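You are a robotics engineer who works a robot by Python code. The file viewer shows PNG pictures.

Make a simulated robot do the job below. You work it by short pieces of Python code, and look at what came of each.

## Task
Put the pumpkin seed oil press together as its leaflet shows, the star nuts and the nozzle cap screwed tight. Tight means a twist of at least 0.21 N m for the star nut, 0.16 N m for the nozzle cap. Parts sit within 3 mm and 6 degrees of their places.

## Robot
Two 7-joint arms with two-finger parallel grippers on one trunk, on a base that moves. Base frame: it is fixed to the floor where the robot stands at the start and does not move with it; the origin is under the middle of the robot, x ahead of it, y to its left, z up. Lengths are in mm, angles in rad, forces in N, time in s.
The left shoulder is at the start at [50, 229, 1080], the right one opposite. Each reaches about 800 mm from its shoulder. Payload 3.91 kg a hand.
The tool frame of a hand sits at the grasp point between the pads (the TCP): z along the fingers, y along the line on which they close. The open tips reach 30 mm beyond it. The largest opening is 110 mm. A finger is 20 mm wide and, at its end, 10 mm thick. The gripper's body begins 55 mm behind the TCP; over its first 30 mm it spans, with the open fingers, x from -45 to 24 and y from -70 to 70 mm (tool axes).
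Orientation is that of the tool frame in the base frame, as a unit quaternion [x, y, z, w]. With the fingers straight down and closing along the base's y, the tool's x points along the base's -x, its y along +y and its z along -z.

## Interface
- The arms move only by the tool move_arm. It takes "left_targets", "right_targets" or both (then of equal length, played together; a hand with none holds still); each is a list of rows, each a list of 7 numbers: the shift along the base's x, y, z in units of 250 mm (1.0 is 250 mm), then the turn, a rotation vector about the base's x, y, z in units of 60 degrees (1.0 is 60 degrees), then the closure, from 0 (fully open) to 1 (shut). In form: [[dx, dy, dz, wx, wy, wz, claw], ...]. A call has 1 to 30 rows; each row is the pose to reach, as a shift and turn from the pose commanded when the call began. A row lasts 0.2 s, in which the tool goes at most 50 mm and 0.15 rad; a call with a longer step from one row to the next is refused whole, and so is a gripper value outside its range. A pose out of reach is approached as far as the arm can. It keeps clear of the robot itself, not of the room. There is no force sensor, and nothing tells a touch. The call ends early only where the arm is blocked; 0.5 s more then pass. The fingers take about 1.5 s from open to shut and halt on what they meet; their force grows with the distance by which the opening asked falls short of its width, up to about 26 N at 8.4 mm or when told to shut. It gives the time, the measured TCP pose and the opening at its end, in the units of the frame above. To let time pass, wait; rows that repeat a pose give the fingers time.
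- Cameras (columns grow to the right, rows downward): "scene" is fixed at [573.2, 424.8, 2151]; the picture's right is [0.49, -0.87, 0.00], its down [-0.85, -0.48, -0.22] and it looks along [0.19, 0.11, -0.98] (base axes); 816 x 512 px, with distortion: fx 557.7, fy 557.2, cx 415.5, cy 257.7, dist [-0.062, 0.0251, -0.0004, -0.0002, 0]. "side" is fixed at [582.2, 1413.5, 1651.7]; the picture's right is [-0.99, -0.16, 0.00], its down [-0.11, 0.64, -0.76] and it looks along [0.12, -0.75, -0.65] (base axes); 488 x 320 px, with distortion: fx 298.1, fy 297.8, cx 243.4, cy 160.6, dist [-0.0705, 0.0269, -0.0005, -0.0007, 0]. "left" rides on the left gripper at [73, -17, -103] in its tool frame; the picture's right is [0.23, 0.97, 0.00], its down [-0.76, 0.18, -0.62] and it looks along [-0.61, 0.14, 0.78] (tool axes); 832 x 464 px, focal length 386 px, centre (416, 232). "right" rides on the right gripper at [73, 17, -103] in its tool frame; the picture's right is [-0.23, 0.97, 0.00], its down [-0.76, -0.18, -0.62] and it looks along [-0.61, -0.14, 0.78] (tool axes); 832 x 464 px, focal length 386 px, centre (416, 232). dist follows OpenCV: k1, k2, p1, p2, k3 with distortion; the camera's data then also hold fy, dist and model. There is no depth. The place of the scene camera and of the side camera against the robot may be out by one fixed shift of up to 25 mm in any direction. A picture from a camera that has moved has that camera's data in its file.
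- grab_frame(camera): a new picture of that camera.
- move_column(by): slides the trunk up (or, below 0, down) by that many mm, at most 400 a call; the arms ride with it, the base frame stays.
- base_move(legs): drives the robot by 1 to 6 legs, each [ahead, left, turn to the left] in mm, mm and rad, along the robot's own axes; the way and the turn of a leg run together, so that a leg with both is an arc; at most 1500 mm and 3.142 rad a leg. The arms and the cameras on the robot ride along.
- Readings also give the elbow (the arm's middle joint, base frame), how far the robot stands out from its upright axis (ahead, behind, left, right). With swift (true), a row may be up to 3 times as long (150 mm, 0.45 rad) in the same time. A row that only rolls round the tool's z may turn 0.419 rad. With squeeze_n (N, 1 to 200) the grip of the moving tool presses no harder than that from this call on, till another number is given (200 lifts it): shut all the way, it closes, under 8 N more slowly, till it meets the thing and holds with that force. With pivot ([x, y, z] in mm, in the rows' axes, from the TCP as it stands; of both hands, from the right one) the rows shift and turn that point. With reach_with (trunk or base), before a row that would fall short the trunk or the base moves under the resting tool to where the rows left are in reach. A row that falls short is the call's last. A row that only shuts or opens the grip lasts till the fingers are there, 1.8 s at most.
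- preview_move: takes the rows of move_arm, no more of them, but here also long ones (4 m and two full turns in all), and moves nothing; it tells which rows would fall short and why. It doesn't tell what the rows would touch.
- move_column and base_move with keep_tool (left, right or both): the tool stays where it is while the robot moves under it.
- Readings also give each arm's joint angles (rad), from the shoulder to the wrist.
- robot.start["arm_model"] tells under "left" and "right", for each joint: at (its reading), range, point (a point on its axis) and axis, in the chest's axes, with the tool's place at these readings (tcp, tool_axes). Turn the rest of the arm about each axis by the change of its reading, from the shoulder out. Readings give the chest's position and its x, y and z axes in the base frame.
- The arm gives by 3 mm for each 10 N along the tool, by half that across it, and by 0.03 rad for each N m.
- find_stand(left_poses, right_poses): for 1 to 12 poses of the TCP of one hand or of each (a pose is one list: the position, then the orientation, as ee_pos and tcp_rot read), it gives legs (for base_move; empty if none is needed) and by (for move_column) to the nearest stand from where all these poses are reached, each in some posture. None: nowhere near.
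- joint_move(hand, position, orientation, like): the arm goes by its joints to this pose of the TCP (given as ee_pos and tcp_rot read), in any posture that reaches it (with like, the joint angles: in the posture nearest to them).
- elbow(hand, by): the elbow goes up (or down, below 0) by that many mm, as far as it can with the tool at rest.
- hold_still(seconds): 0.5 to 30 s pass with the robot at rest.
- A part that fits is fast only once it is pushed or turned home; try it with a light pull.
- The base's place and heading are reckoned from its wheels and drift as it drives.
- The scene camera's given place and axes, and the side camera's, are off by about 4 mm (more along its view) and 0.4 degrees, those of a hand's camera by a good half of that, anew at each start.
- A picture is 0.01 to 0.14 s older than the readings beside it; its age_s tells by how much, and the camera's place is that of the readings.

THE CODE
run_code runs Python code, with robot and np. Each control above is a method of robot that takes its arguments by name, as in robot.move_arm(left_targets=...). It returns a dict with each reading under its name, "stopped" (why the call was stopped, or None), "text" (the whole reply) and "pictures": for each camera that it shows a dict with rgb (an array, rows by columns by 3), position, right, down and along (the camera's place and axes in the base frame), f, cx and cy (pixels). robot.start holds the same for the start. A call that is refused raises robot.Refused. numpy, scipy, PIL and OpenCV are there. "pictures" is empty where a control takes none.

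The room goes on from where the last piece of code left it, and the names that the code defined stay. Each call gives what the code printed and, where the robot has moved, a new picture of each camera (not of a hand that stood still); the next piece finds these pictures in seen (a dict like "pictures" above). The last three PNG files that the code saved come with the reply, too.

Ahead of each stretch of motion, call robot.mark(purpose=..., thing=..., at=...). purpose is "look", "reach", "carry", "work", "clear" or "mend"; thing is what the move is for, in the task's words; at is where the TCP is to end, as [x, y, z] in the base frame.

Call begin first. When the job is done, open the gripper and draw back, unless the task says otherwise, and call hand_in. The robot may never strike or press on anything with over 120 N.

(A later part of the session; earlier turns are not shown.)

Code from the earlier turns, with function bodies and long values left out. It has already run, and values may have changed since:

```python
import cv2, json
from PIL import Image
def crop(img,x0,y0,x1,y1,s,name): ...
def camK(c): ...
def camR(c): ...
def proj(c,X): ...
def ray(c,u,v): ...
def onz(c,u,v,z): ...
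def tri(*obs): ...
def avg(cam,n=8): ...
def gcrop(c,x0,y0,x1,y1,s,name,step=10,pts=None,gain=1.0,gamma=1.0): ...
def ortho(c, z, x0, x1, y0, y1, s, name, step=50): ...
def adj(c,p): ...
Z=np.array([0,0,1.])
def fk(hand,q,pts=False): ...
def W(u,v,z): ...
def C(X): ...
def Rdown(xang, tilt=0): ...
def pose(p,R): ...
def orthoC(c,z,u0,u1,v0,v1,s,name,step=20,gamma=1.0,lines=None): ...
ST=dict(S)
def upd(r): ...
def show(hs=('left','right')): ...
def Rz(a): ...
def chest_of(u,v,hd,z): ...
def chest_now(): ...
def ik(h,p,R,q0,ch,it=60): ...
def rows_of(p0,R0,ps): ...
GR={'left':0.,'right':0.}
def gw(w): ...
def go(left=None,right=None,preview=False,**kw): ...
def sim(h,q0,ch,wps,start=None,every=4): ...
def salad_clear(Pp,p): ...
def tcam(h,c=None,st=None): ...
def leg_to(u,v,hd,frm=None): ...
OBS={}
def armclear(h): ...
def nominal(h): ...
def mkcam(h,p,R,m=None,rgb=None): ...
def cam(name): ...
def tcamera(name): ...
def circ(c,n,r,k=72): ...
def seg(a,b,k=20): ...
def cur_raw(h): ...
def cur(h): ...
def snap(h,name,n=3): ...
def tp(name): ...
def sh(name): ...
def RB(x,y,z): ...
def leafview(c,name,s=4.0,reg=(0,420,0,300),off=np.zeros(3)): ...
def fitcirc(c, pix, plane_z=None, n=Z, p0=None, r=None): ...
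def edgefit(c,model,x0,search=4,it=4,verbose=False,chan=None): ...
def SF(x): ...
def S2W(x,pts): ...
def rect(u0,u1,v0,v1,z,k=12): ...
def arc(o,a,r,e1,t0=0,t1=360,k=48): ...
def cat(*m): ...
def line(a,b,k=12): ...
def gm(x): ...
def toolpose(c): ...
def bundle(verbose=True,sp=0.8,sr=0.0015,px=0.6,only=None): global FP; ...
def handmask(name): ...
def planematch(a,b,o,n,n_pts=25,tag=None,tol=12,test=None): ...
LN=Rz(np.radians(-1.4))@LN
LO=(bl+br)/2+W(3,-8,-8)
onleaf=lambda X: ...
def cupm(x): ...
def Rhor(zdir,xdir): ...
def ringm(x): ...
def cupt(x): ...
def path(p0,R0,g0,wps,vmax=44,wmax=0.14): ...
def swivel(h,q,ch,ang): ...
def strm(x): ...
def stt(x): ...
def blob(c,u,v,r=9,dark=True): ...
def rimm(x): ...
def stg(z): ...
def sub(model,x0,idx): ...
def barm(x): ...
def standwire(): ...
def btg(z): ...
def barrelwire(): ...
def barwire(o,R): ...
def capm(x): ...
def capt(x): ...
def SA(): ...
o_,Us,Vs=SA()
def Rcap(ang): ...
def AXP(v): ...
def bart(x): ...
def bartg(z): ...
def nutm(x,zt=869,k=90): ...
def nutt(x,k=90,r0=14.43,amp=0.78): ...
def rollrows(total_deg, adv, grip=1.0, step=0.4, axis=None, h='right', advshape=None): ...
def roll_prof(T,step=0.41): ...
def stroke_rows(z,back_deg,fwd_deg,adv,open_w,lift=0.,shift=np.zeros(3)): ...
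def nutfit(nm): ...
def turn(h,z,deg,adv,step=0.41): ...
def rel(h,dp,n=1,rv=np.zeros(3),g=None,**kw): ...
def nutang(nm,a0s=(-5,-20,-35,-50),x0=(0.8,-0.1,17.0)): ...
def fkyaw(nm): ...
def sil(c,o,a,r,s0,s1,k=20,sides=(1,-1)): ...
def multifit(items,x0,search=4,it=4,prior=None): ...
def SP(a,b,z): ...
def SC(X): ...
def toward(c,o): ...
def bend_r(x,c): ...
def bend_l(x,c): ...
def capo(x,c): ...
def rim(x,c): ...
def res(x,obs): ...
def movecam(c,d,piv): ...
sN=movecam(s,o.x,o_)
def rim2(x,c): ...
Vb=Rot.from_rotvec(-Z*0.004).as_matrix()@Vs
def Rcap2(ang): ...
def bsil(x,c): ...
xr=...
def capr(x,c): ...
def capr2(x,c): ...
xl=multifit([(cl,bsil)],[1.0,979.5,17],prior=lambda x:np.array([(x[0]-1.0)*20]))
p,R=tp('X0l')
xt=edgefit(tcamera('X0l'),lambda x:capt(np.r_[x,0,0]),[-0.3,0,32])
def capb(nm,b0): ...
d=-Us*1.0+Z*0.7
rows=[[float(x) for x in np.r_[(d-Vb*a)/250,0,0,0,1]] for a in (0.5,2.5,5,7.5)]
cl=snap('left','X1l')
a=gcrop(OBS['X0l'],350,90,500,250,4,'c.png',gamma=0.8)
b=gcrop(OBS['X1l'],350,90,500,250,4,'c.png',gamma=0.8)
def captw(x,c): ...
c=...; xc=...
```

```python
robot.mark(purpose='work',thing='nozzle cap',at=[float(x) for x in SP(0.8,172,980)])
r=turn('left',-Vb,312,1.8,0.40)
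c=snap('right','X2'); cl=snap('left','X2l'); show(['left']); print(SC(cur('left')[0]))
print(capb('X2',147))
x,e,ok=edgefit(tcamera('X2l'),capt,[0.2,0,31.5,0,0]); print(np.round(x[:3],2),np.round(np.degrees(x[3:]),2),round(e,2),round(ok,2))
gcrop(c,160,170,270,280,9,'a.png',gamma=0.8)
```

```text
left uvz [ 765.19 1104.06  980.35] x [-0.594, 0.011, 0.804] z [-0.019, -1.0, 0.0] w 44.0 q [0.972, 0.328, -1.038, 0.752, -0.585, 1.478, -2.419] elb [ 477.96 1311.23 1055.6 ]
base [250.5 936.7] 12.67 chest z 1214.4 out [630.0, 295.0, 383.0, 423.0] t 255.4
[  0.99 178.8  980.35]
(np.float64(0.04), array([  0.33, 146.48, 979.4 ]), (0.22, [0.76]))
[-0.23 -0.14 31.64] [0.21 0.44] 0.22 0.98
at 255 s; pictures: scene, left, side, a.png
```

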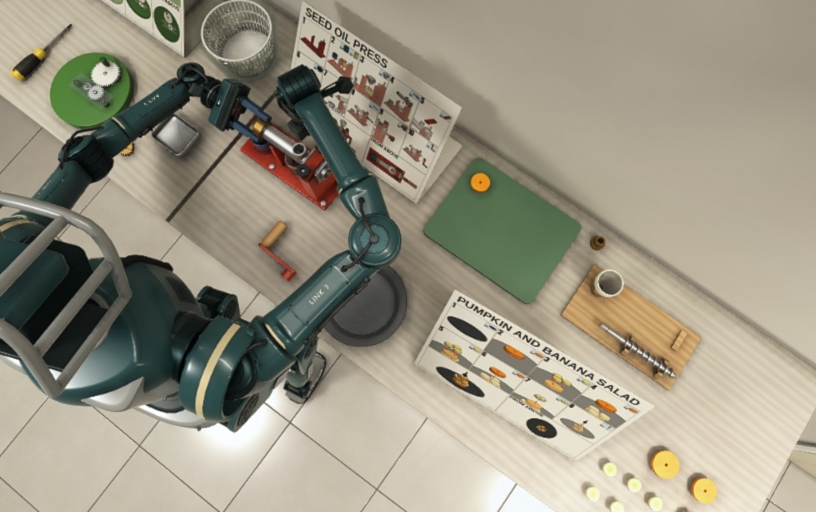

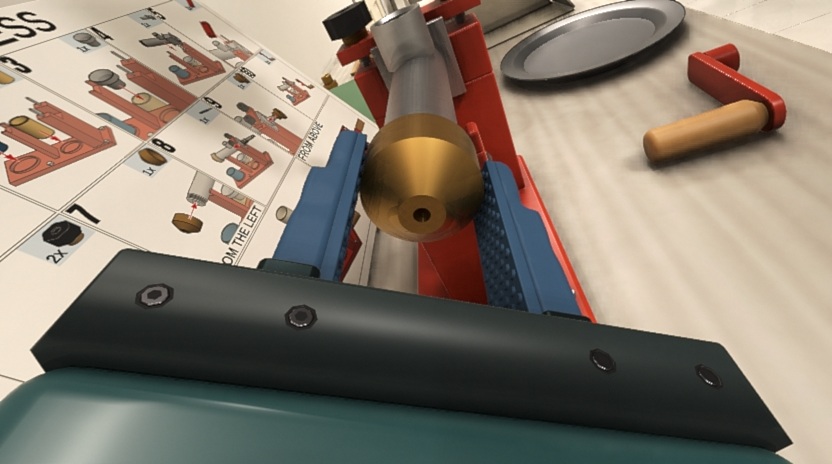

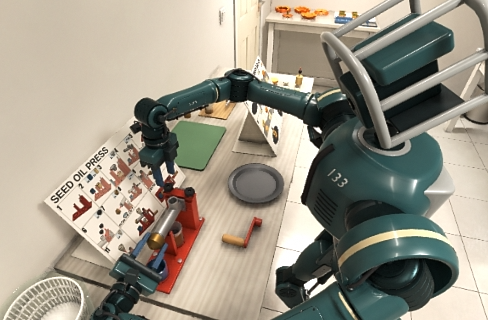

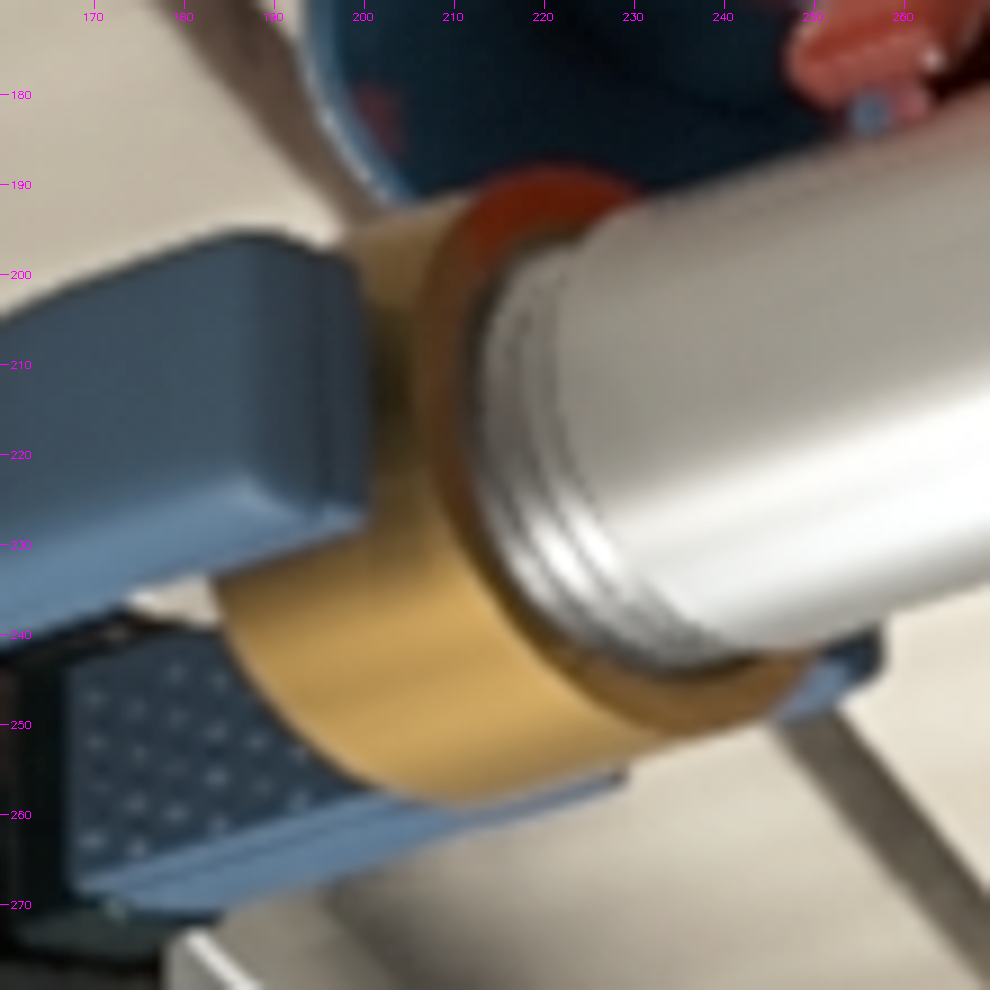

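```python
rows=stroke_rows(-Vb,300,300,2.5,56,lift=1.2); print(len(rows))
r=upd(robot.move_arm(left_targets=rows)); GR['left']=1
c=snap('right','X3'); cl=snap('left','X3l'); show(['left']); print(SC(cur('left')[0]))
print(capb('X3',144))
x,e,ok=edgefit(tcamera('X3l'),capt,[0.2,0,31.5,0,0]); print(np.round(x[:3],2),np.round(np.degrees(x[3:]),2),round(e,2),round(ok,2))
gcrop(c,160,170,270,280,9,'a.png',gamma=0.8)
a=gcrop(OBS['X2l'],350,100,500,250,4,'c.png',gamma=0.7); b=gcrop(OBS['X3l'],350,100,500,250,4,'c.png',gamma=0.7); Image.fromarray(np.hstack([a,b])).save('c.png')
```

```text
30
left uvz [ 765.62 1101.77  980.71] x [-0.594, 0.009, 0.804] z [-0.018, -1.0, -0.001] w 44.0 q [0.963, 0.326, -1.012, 0.766, -0.611, 1.473, -2.405] elb [ 478.2  1307.43 1051.  ]
base [250.5 936.7] 12.67 chest z 1214.1 out [629.0, 295.0, 383.0, 423.0] t 262.8
[  1.45 176.52 980.71]
(np.float64(-0.38), array([ -0.12, 144.05, 979.4 ]), (0.3, [0.77]))
[ 0.04 -0.16 32.19] [0.34 0.53] 0.25 0.99
at 263 s; pictures: scene, side, a.png, c.png
```

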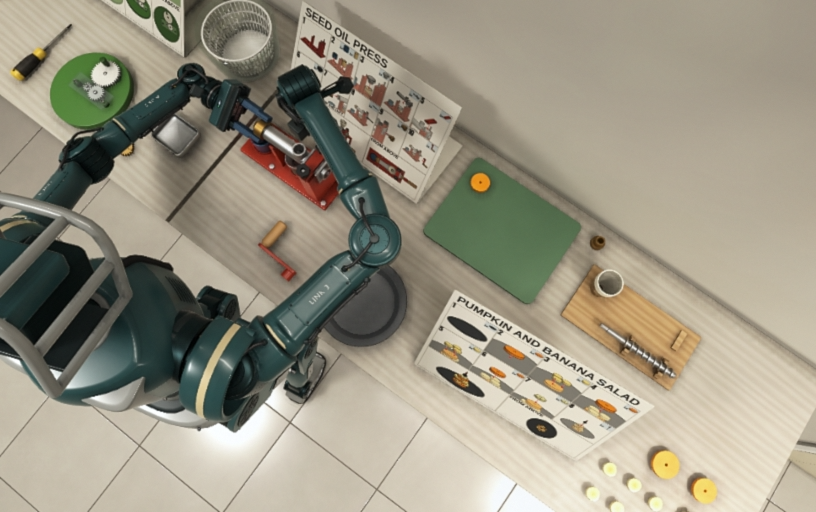

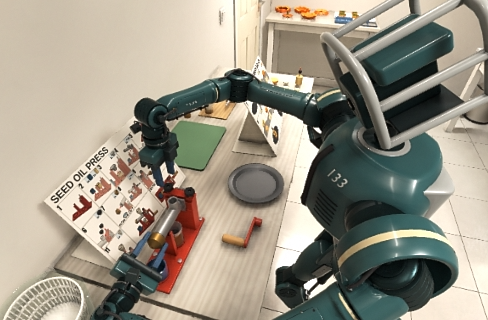

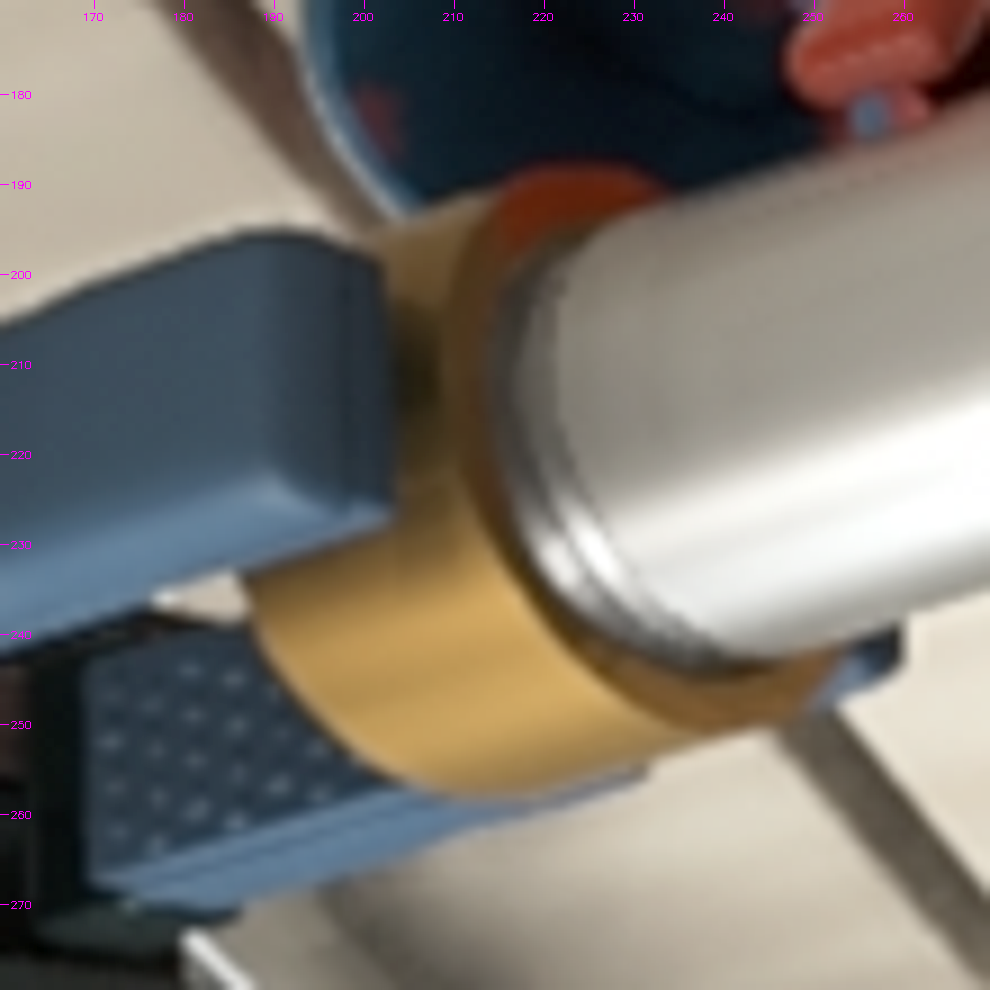

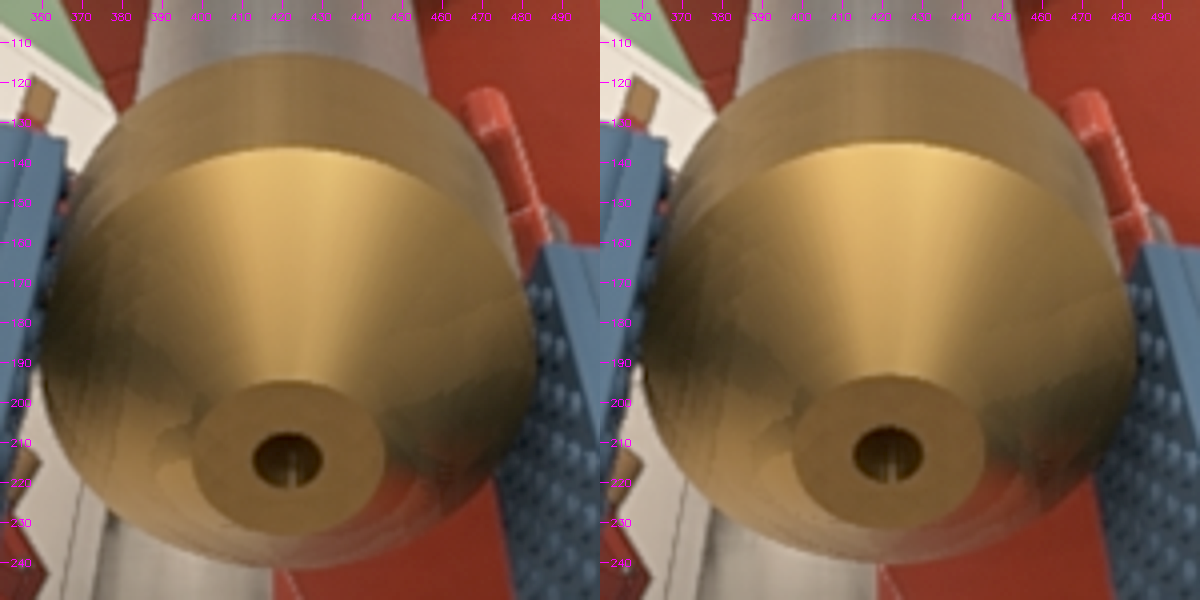

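```python
r=upd(robot.move_arm(left_targets=stroke_rows(-Vb,300,300,2.5,56,lift=-0.3)))
c=snap('right','X4'); cl=snap('left','X4l'); show(['left']); print(SC(cur('left')[0]))
print(capb('X4',141.5))
x,e,ok=edgefit(tcamera('X4l'),capt,[0.2,0,31.5,0,0]); print(np.round(x[:3],2),np.round(np.degrees(x[3:]),2),round(e,2),round(ok,2))
gcrop(c,160,170,270,280,9,'a.png',gamma=0.8)
```

```text
left uvz [ 764.75 1099.06  980.  ] x [-0.593, 0.009, 0.805] z [-0.017, -1.0, -0.001] w 44.0 q [0.96, 0.325, -1.018, 0.77, -0.609, 1.464, -2.407] elb [ 476.34 1312.15 1050.9 ]
base [250.5 936.7] 12.67 chest z 1215.2 out [628.0, 295.0, 382.0, 423.0] t 270.3
[  0.62 173.79 980.  ]
(np.float64(-0.29), array([ -0.15, 141.4 , 979.4 ]), (0.27, [0.71]))
[ 0.5  -0.13 31.87] [0.18 0.43] 0.22 0.99
at 270 s; pictures: scene, side, a.png
```

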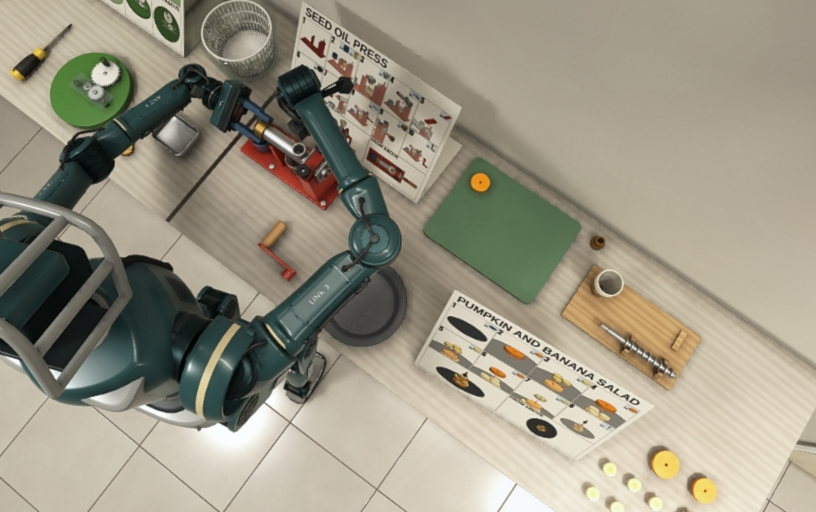

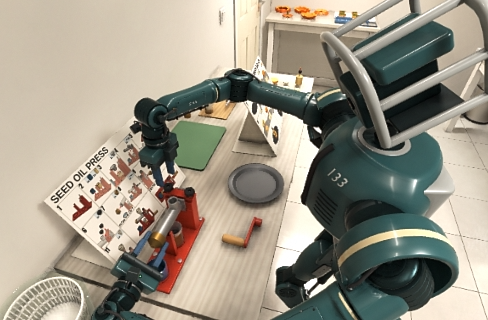

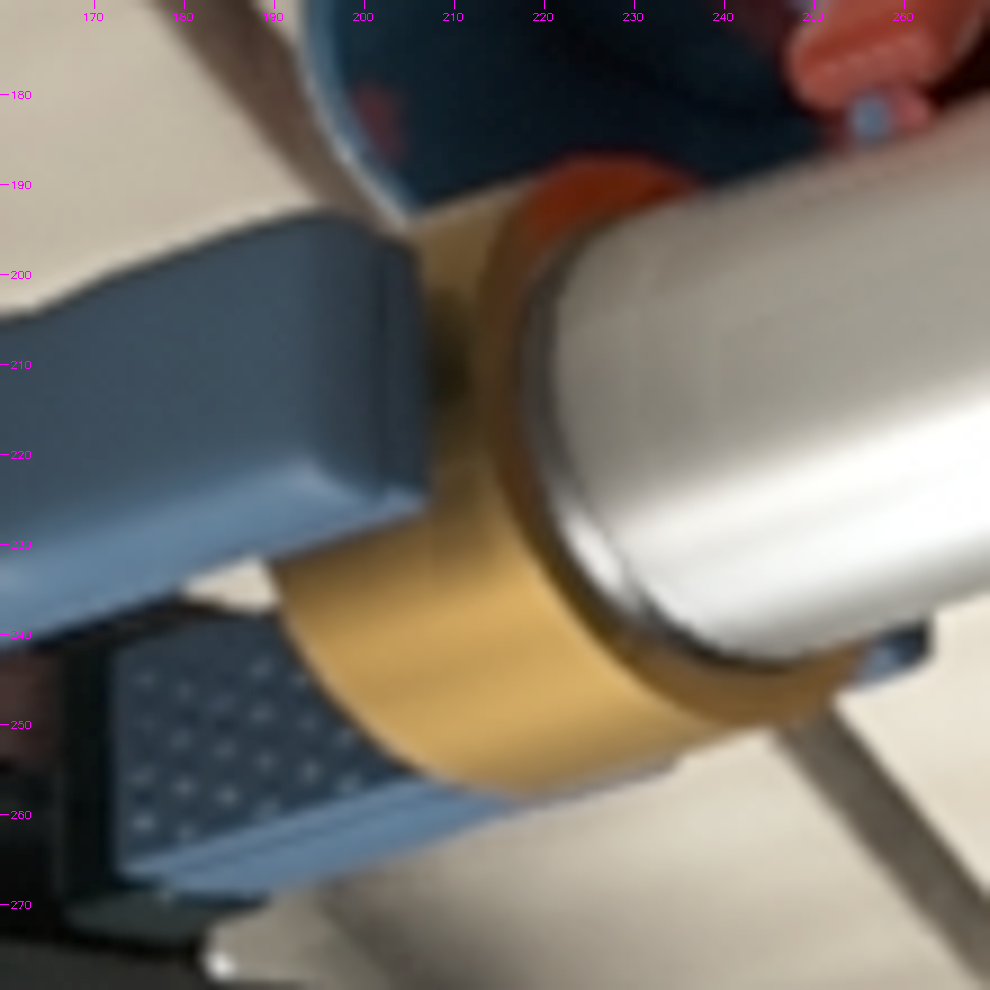

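```python
def capb2(nm,b0):
    c=cam(nm)
    # cap mouth relative to the barrel's shoulder, in the same picture
    def m(x,c):
        o=SP(x[0],x[1],979.4); o2=SP(x[2],x[3],979.4); return cat(arc(o,Vb,22,toward(c,o),-125,-60,25),arc(o,Vb,22,toward(c,o),60,125,25),arc(o,Vb,22,toward(c,o),-55,55,30),sil(c,o2,Vb,17,-35,-8,20))
    x=multifit([(c,m)],[0,b0,0,139.6],search=3,prior=lambda x:np.array([(x[3]-139.6)*5]))
    return np.round(x[0][:3],2).tolist(),x[1]
print('X3',capb2('X3',144),'X4',capb2('X4',141.4))
r=upd(robot.move_arm(left_targets=stroke_rows(-Vb,300,200,1.5,56,lift=0.0))); tot=200; k=5
c=snap('right',f'X{k}'); cl=snap('left',f'X{k}l'); print(tot,ST['left_width'],capb2(f'X{k}',140),SC(cur('left')[0])); k+=1
gcrop(c,160,170,270,280,9,'a.png',gamma=0.8)
```

```text
X3 ([-0.05, 143.78, -0.35], 0.25) X4 ([-0.03, 141.26, -0.3], 0.24)
200 43.9 ([0.45, 140.27, 0.42], 0.23) [  0.87 173.46 979.63]
at 277 s; pictures: scene, left, side, a.png
```

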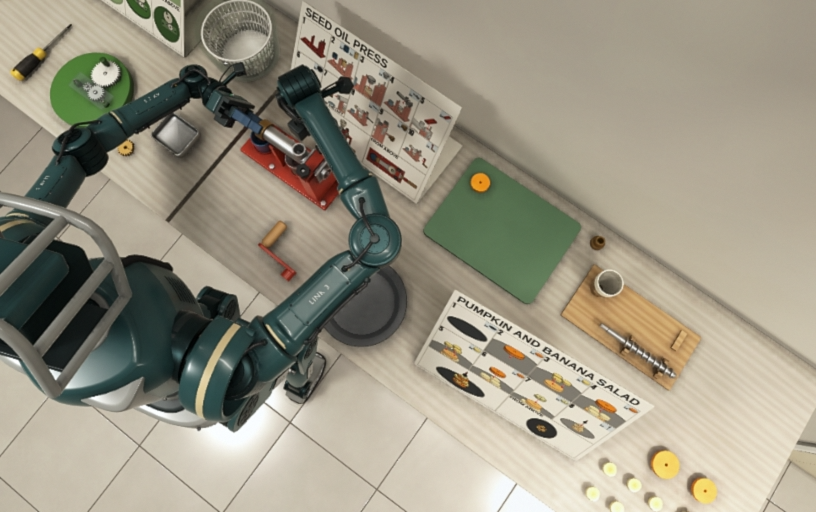

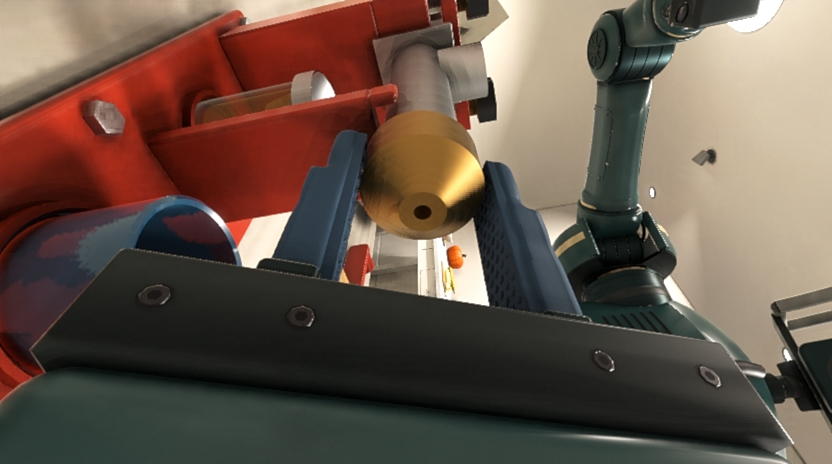

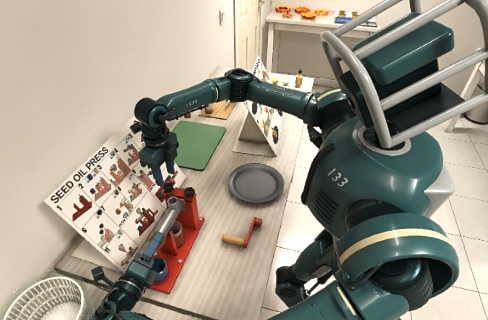

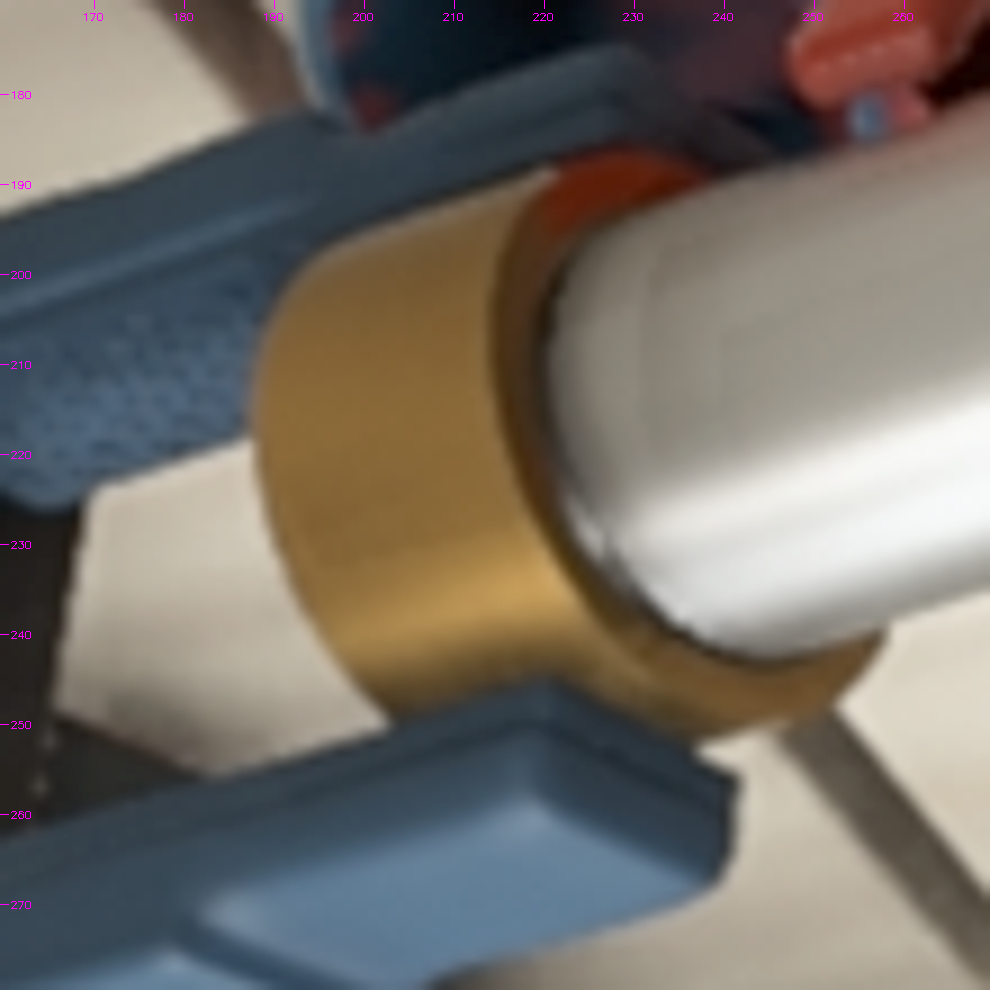

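```python
r=turn('left',-Vb,70,0.1,0.25); tot+=70
c=snap('right',f'X{k}'); cl=snap('left',f'X{k}l'); print(tot,ST['left_width'],capb2(f'X{k}',140),SC(cur('left')[0])); k+=1
show(['left'])
ims=[gcrop(OBS[n],195,175,270,265,6,'a.png',gamma=0.8) for n in ('X4','X5','X6')]; Image.fromarray(np.hstack(ims)).save('a.png')
for n in ('X3l','X4l','X5l','X6l'):
    x,e,ok=edgefit(tcamera(n),capt,[0.2,0,31.5,0,0]); print(n,np.round(x[:3],2),np.round(np.degrees(x[3:]),2),round(e,2),round(ok,2))
    cc=OBS[n]; cp,cR=cc['chest']; a,B=fk('left',cc['q']); xx=(cR@B)[:,0]; print('  roll',round(np.degrees(np.arctan2(-xx[2],-xx@Us))%360,2))
```

```text
270 43.4 ([0.74, 140.21, 0.58], 0.2) [  1.69 172.63 979.26]
left uvz [ 765.8  1097.88  979.26] x [-0.099, 0.002, 0.995] z [-0.017, -1.0, 0.0] w 43.4 q [0.972, 0.326, -1.059, 0.768, -0.569, 1.456, -1.885] elb [ 477.64 1314.01 1054.6 ]
base [250.5 936.7] 12.67 chest z 1214.4 out [628.0, 295.0, 383.0, 423.0] t 278.2
X3l [ 0.04 -0.16 32.19] [0.34 0.53] 0.25 0.99
  roll 306.46
X4l [ 0.5  -0.13 31.87] [0.18 0.43] 0.22 0.99
  roll 306.35
X5l [ 0.63 -0.4  31.96] [0.71 0.36] 0.24 0.97
  roll 205.87
X6l [ 0.36 -0.23 31.08] [0.4  0.21] 0.23 0.99
  roll 275.63
at 278 s; pictures: scene, left, side, a.png
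```

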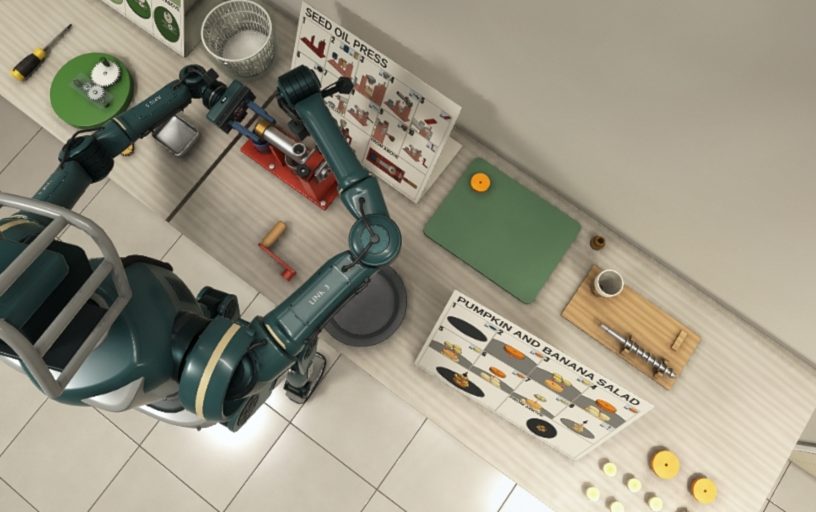

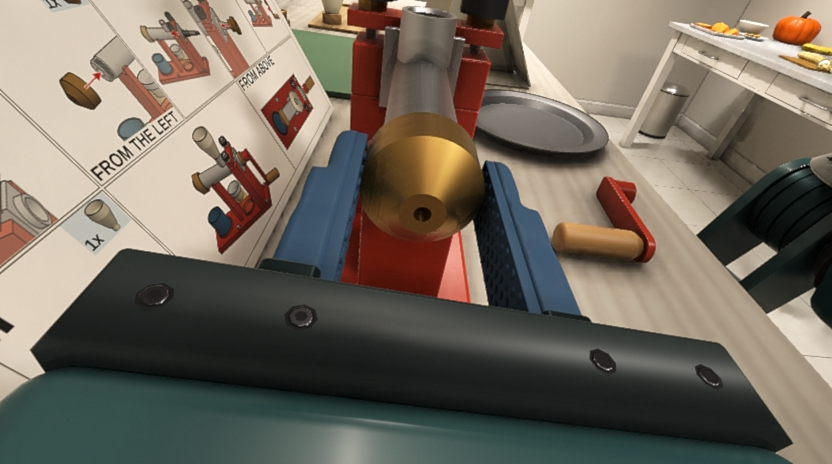

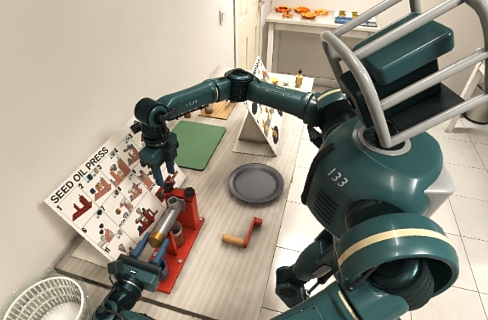

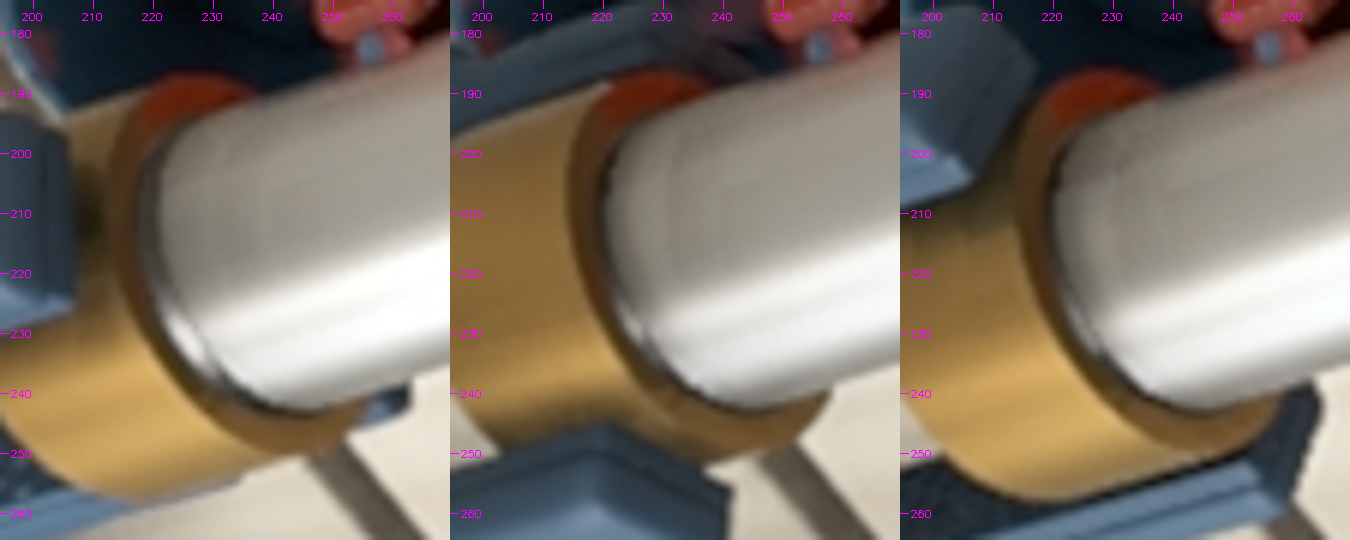

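```python
sN['rgb']=avg('scene')['rgb']
orthoC(sN,882,760,1100,-60,400,2.6,'a.png',step=20)
print([k for k in OBS if k[0] not in 'UVWX'])
for nm,c in OBS.items():
    if 'hand' in c and nm[0] not in 'UVWX':
        cc=cam(nm); out=[]
        for lab,X in (('worm',W(863,100,882)),('bush',W(1033,316,865)),('hop',W(938,255,920)),('crank',W(565,812,863))):
            d=(X-cc['position'])@cc['along']; uv=proj(cc,X)[0]
            if 0<d and np.linalg.norm(X-cc['position'])<430 and 10<uv[0]<822 and 10<uv[1]<454 and handmask(nm)[int(uv[1]),int(uv[0])]: out.append((lab,uv.round().tolist(),round(np.linalg.norm(X-cc['position']))))
        if out: print(nm,c['hand'],C(cc['position']).round(),out)
am=robot.start['arm_model']['left']; print(am.keys() if isinstance(am,dict) else am)
```

```text
['A0', 'A1', 'A2', 'A3', 'A4', 'A5', 'A6', 'B0', 'L0', 'B0l', 'B1', 'B2', 'B2b', 'B3', 'B3b', 'B4', 'B5', 'B6', 'P0', 'P0l', 'P1', 'P2', 'P3', 'P4', 'P5', 'P6', 'P7', 'P8', 'P9', 'Q0', 'Q1', 'Q2', 'Q3', 'Q4', 'Q5', 'Q6', 'Q7', 'Q8', 'Q9', 'Q10', 'Q11', 'Q12', 'Q13l', 'R0', 'R0r', 'R1', 'R2', 'R3', 'R4', 'R5', 'R6', 'R6r', 'R7', 'R7r', 'R8', 'R8r', 'S0l', 'S0', 'S1', 'S1l', 'S2', 'S3', 'S3l', 'S4', 'T0', 'T1', 'T2', 'T3', 'T3l', 'T4', 'T4l', 'T5', 'T5l']
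A1 left [ 903.  -39. 1211.] [('worm', [396.0, 127.0], 359), ('hop', [269.0, 250.0], 415)]
A2 left [ 926.  177. 1108.] [('worm', [278.0, 63.0], 247)]
A3 left [931. 170. 997.] [('worm', [160.0, 135.0], 150)]
A4 left [931. 170. 997.] [('worm', [159.0, 135.0], 150)]
A5 left [ 933.  162. 1101.] [('worm', [258.0, 34.0], 238)]
B1 right [ 836.  256. 1221.] [('bush', [509.0, 92.0], 411), ('hop', [432.0, 26.0], 317)]
B2 right [ 940.  246. 1050.] [('bush', [589.0, 22.0], 219)]
B2b right [ 940.  246. 1050.] [('bush', [589.0, 22.0], 219)]
P2 right [ 783. 1080. 1083.] [('crank', [261.0, 289.0], 409)]
P6 right [ 761.  819. 1103.] [('crank', [84.0, 40.0], 310)]
P9 right [ 714.  840. 1235.] [('crank', [253.0, 18.0], 402)]
Q0 right [ 725.  929. 1175.] [('crank', [230.0, 115.0], 369)]
Q9 right [ 781. 1097. 1044.] [('crank', [257.0, 295.0], 400)]
S0 right [ 778.  998. 1177.] [('crank', [258.0, 219.0], 423)]
S1 right [ 778.  998. 1159.] [('crank', [249.0, 228.0], 409)]
S2 right [ 779.  996. 1149.] [('crank', [246.0, 234.0], 402)]
S3 right [ 780.  998. 1134.] [('crank', [241.0, 246.0], 392)]
S4 right [ 782.  997. 1179.] [('crank', [254.0, 218.0], 426)]
dict_keys(['at', 'range', 'point', 'axis', 'slides', 'tcp', 'tool_axes'])
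at 278 s; pictures: a.png
```

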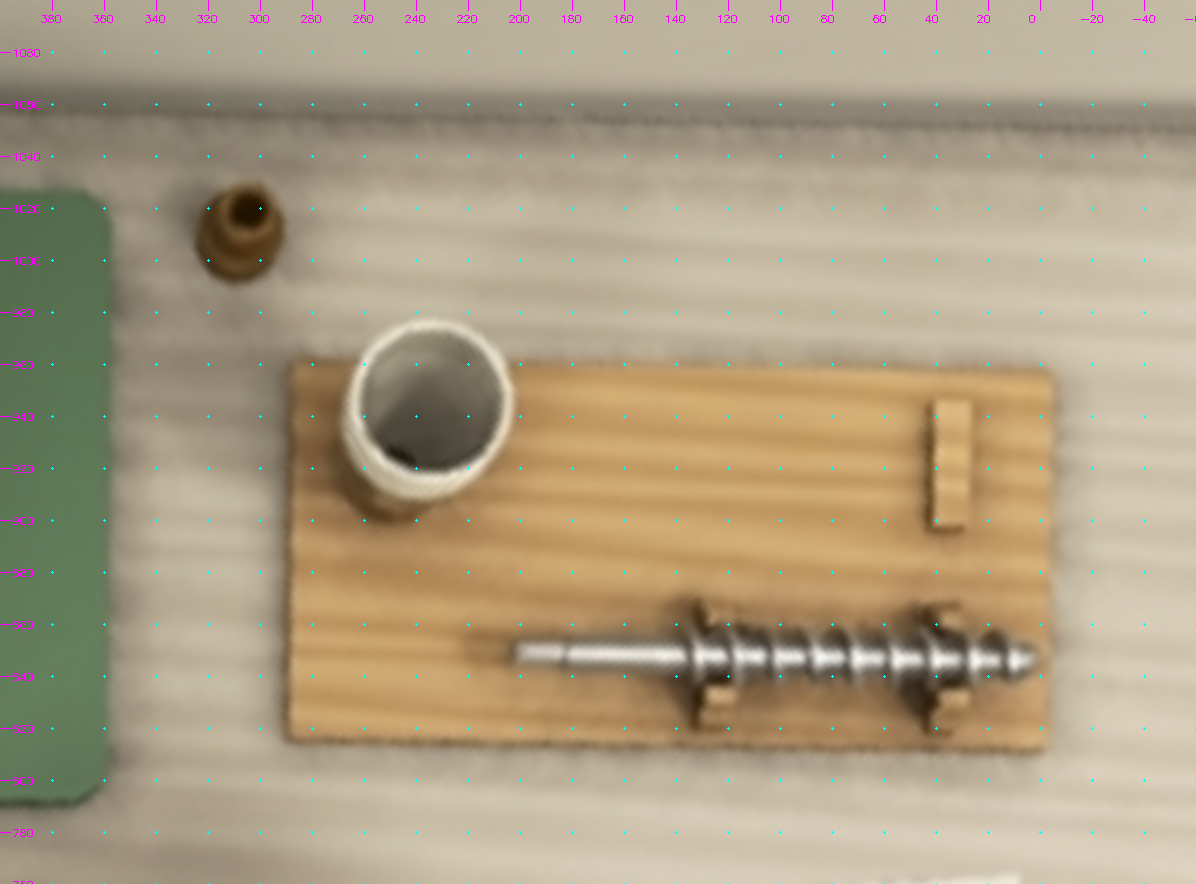

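```python
print(am['range']); print(robot.start['arm_model']['right']['range'])
Image.fromarray(np.vstack([OBS['A2']['rgb'],OBS['A3']['rgb']])).resize((1248,1392),Image.BICUBIC).save('a.png')
gcrop(OBS['B2'],520,0,660,90,8,'b.png',gamma=0.7)
a=gcrop(OBS['U0'],50,10,330,200,4,'c.png'); b=gcrop(OBS['U0'],60,170,340,330,4,'c.png'); Image.fromarray(np.vstack([a,b])).save('c.png')
```

```text
[[-1.15192, 2.96706], [-0.40143, 2.56563], [-2.56563, 2.56563], [0.03491, 2.51327], [-2.86234, 2.86234], [-2.00713, 2.00713], [-3.00197, 3.00197]]
[[-1.15192, 2.96706], [-0.40143, 2.56563], [-2.56563, 2.56563], [0.03491, 2.51327], [-2.86234, 2.86234], [-2.00713, 2.00713], [-3.00197, 3.00197]]
at 278 s; pictures: a.png, b.png, c.png
```

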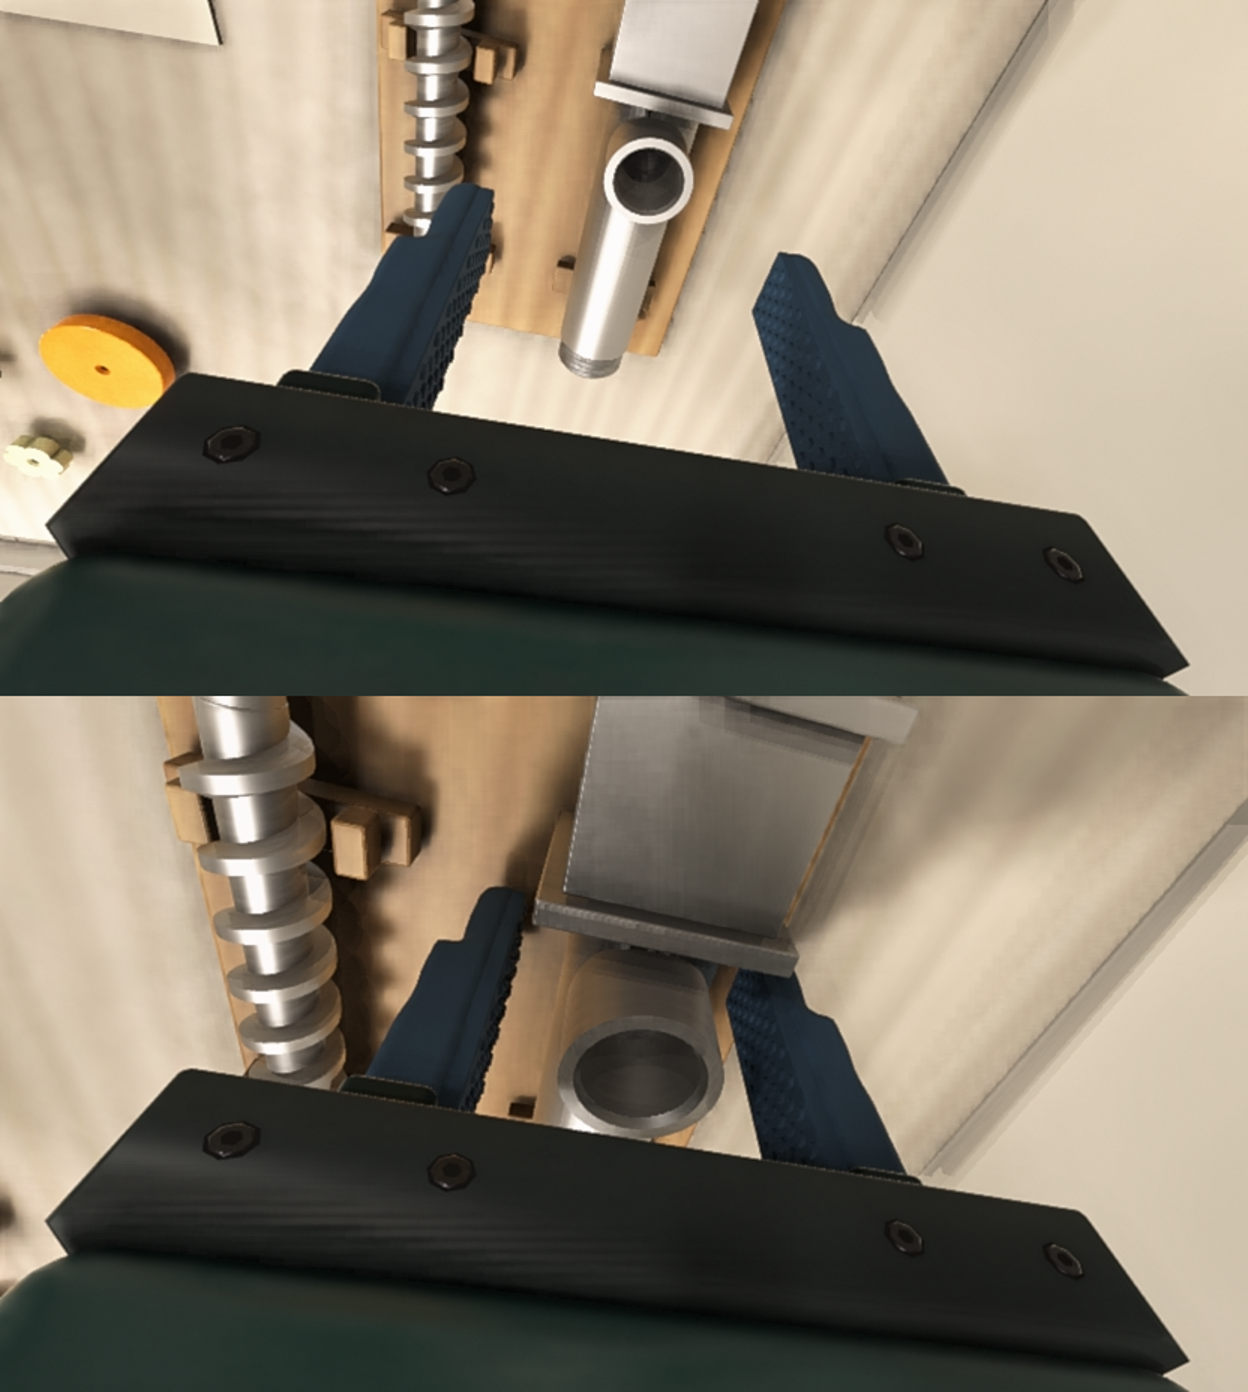

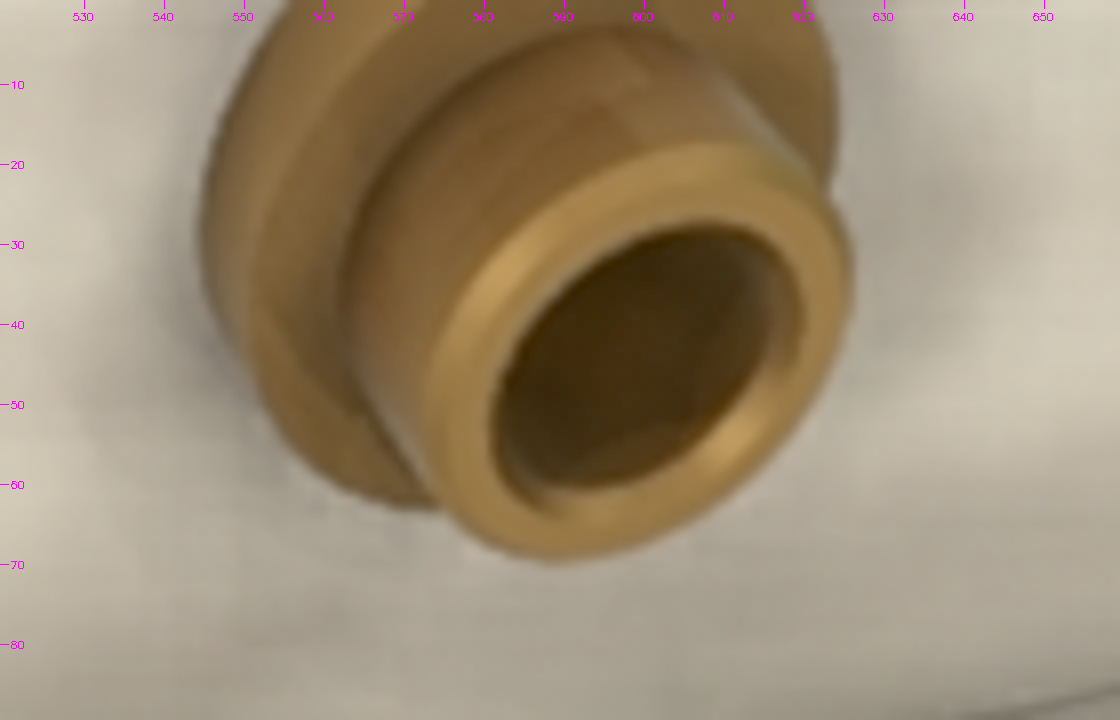

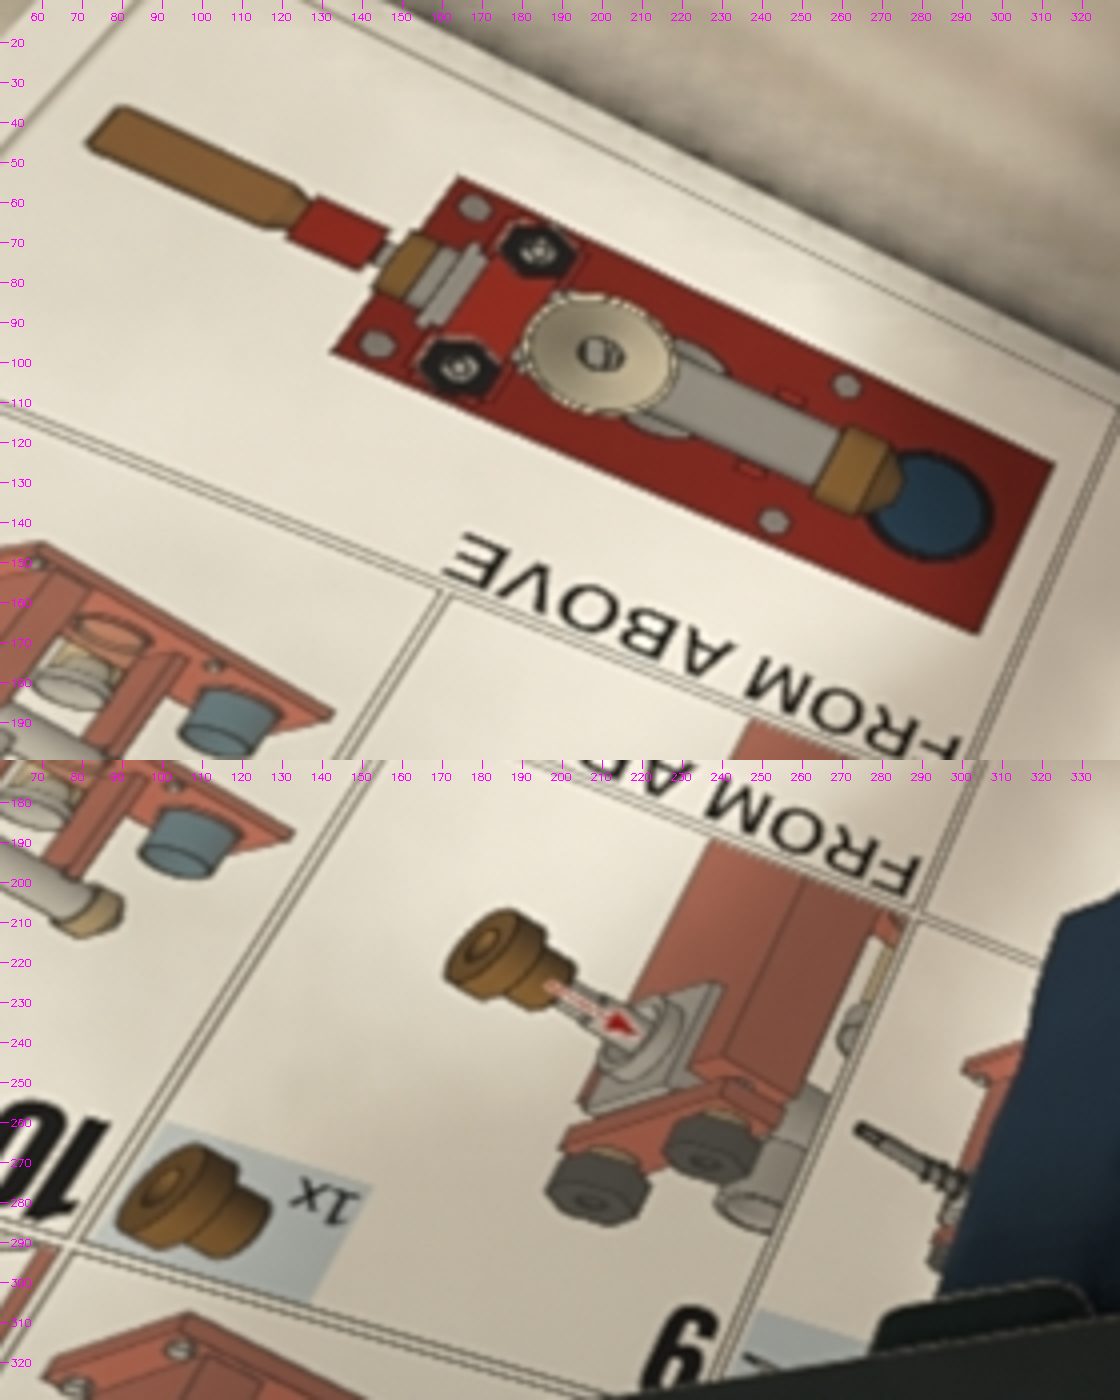

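```python
def rectify(nm,cs,s=6):
    dst=np.float32([[(-b+240)*s,(a+60)*s] for a,b in ((51,-39.8),(-51,-39.8),(51,228.4),(-51,228.4))])
    H=cv2.getPerspectiveTransform(np.float32(cs),dst); im=cv2.warpPerspective(OBS[nm]['rgb'],H,(int(410*s),int(120*s)),flags=cv2.INTER_CUBIC)
    for b in range(-160,240,10):
        X=int((-b+240)*s); cv2.line(im,(X,0),(X,14),(255,0,255),1); cv2.putText(im,str(b),(X-12,26),0,0.4,(255,0,255),1); cv2.circle(im,(X,60*s),1,(0,255,0),-1)
    return im
im=rectify('U0',[(164.5,53.5),(132.3,97.3),(313,125.5),(294.5,168.2)])
Image.fromarray(im[:,1050:]).save('a.png'); Image.fromarray(im[:,:1300]).save('b.png')
gcrop(OBS['U11'],90,40,360,240,5,'c.png')
```

```text
at 278 s; pictures: a.png, b.png, c.png
```

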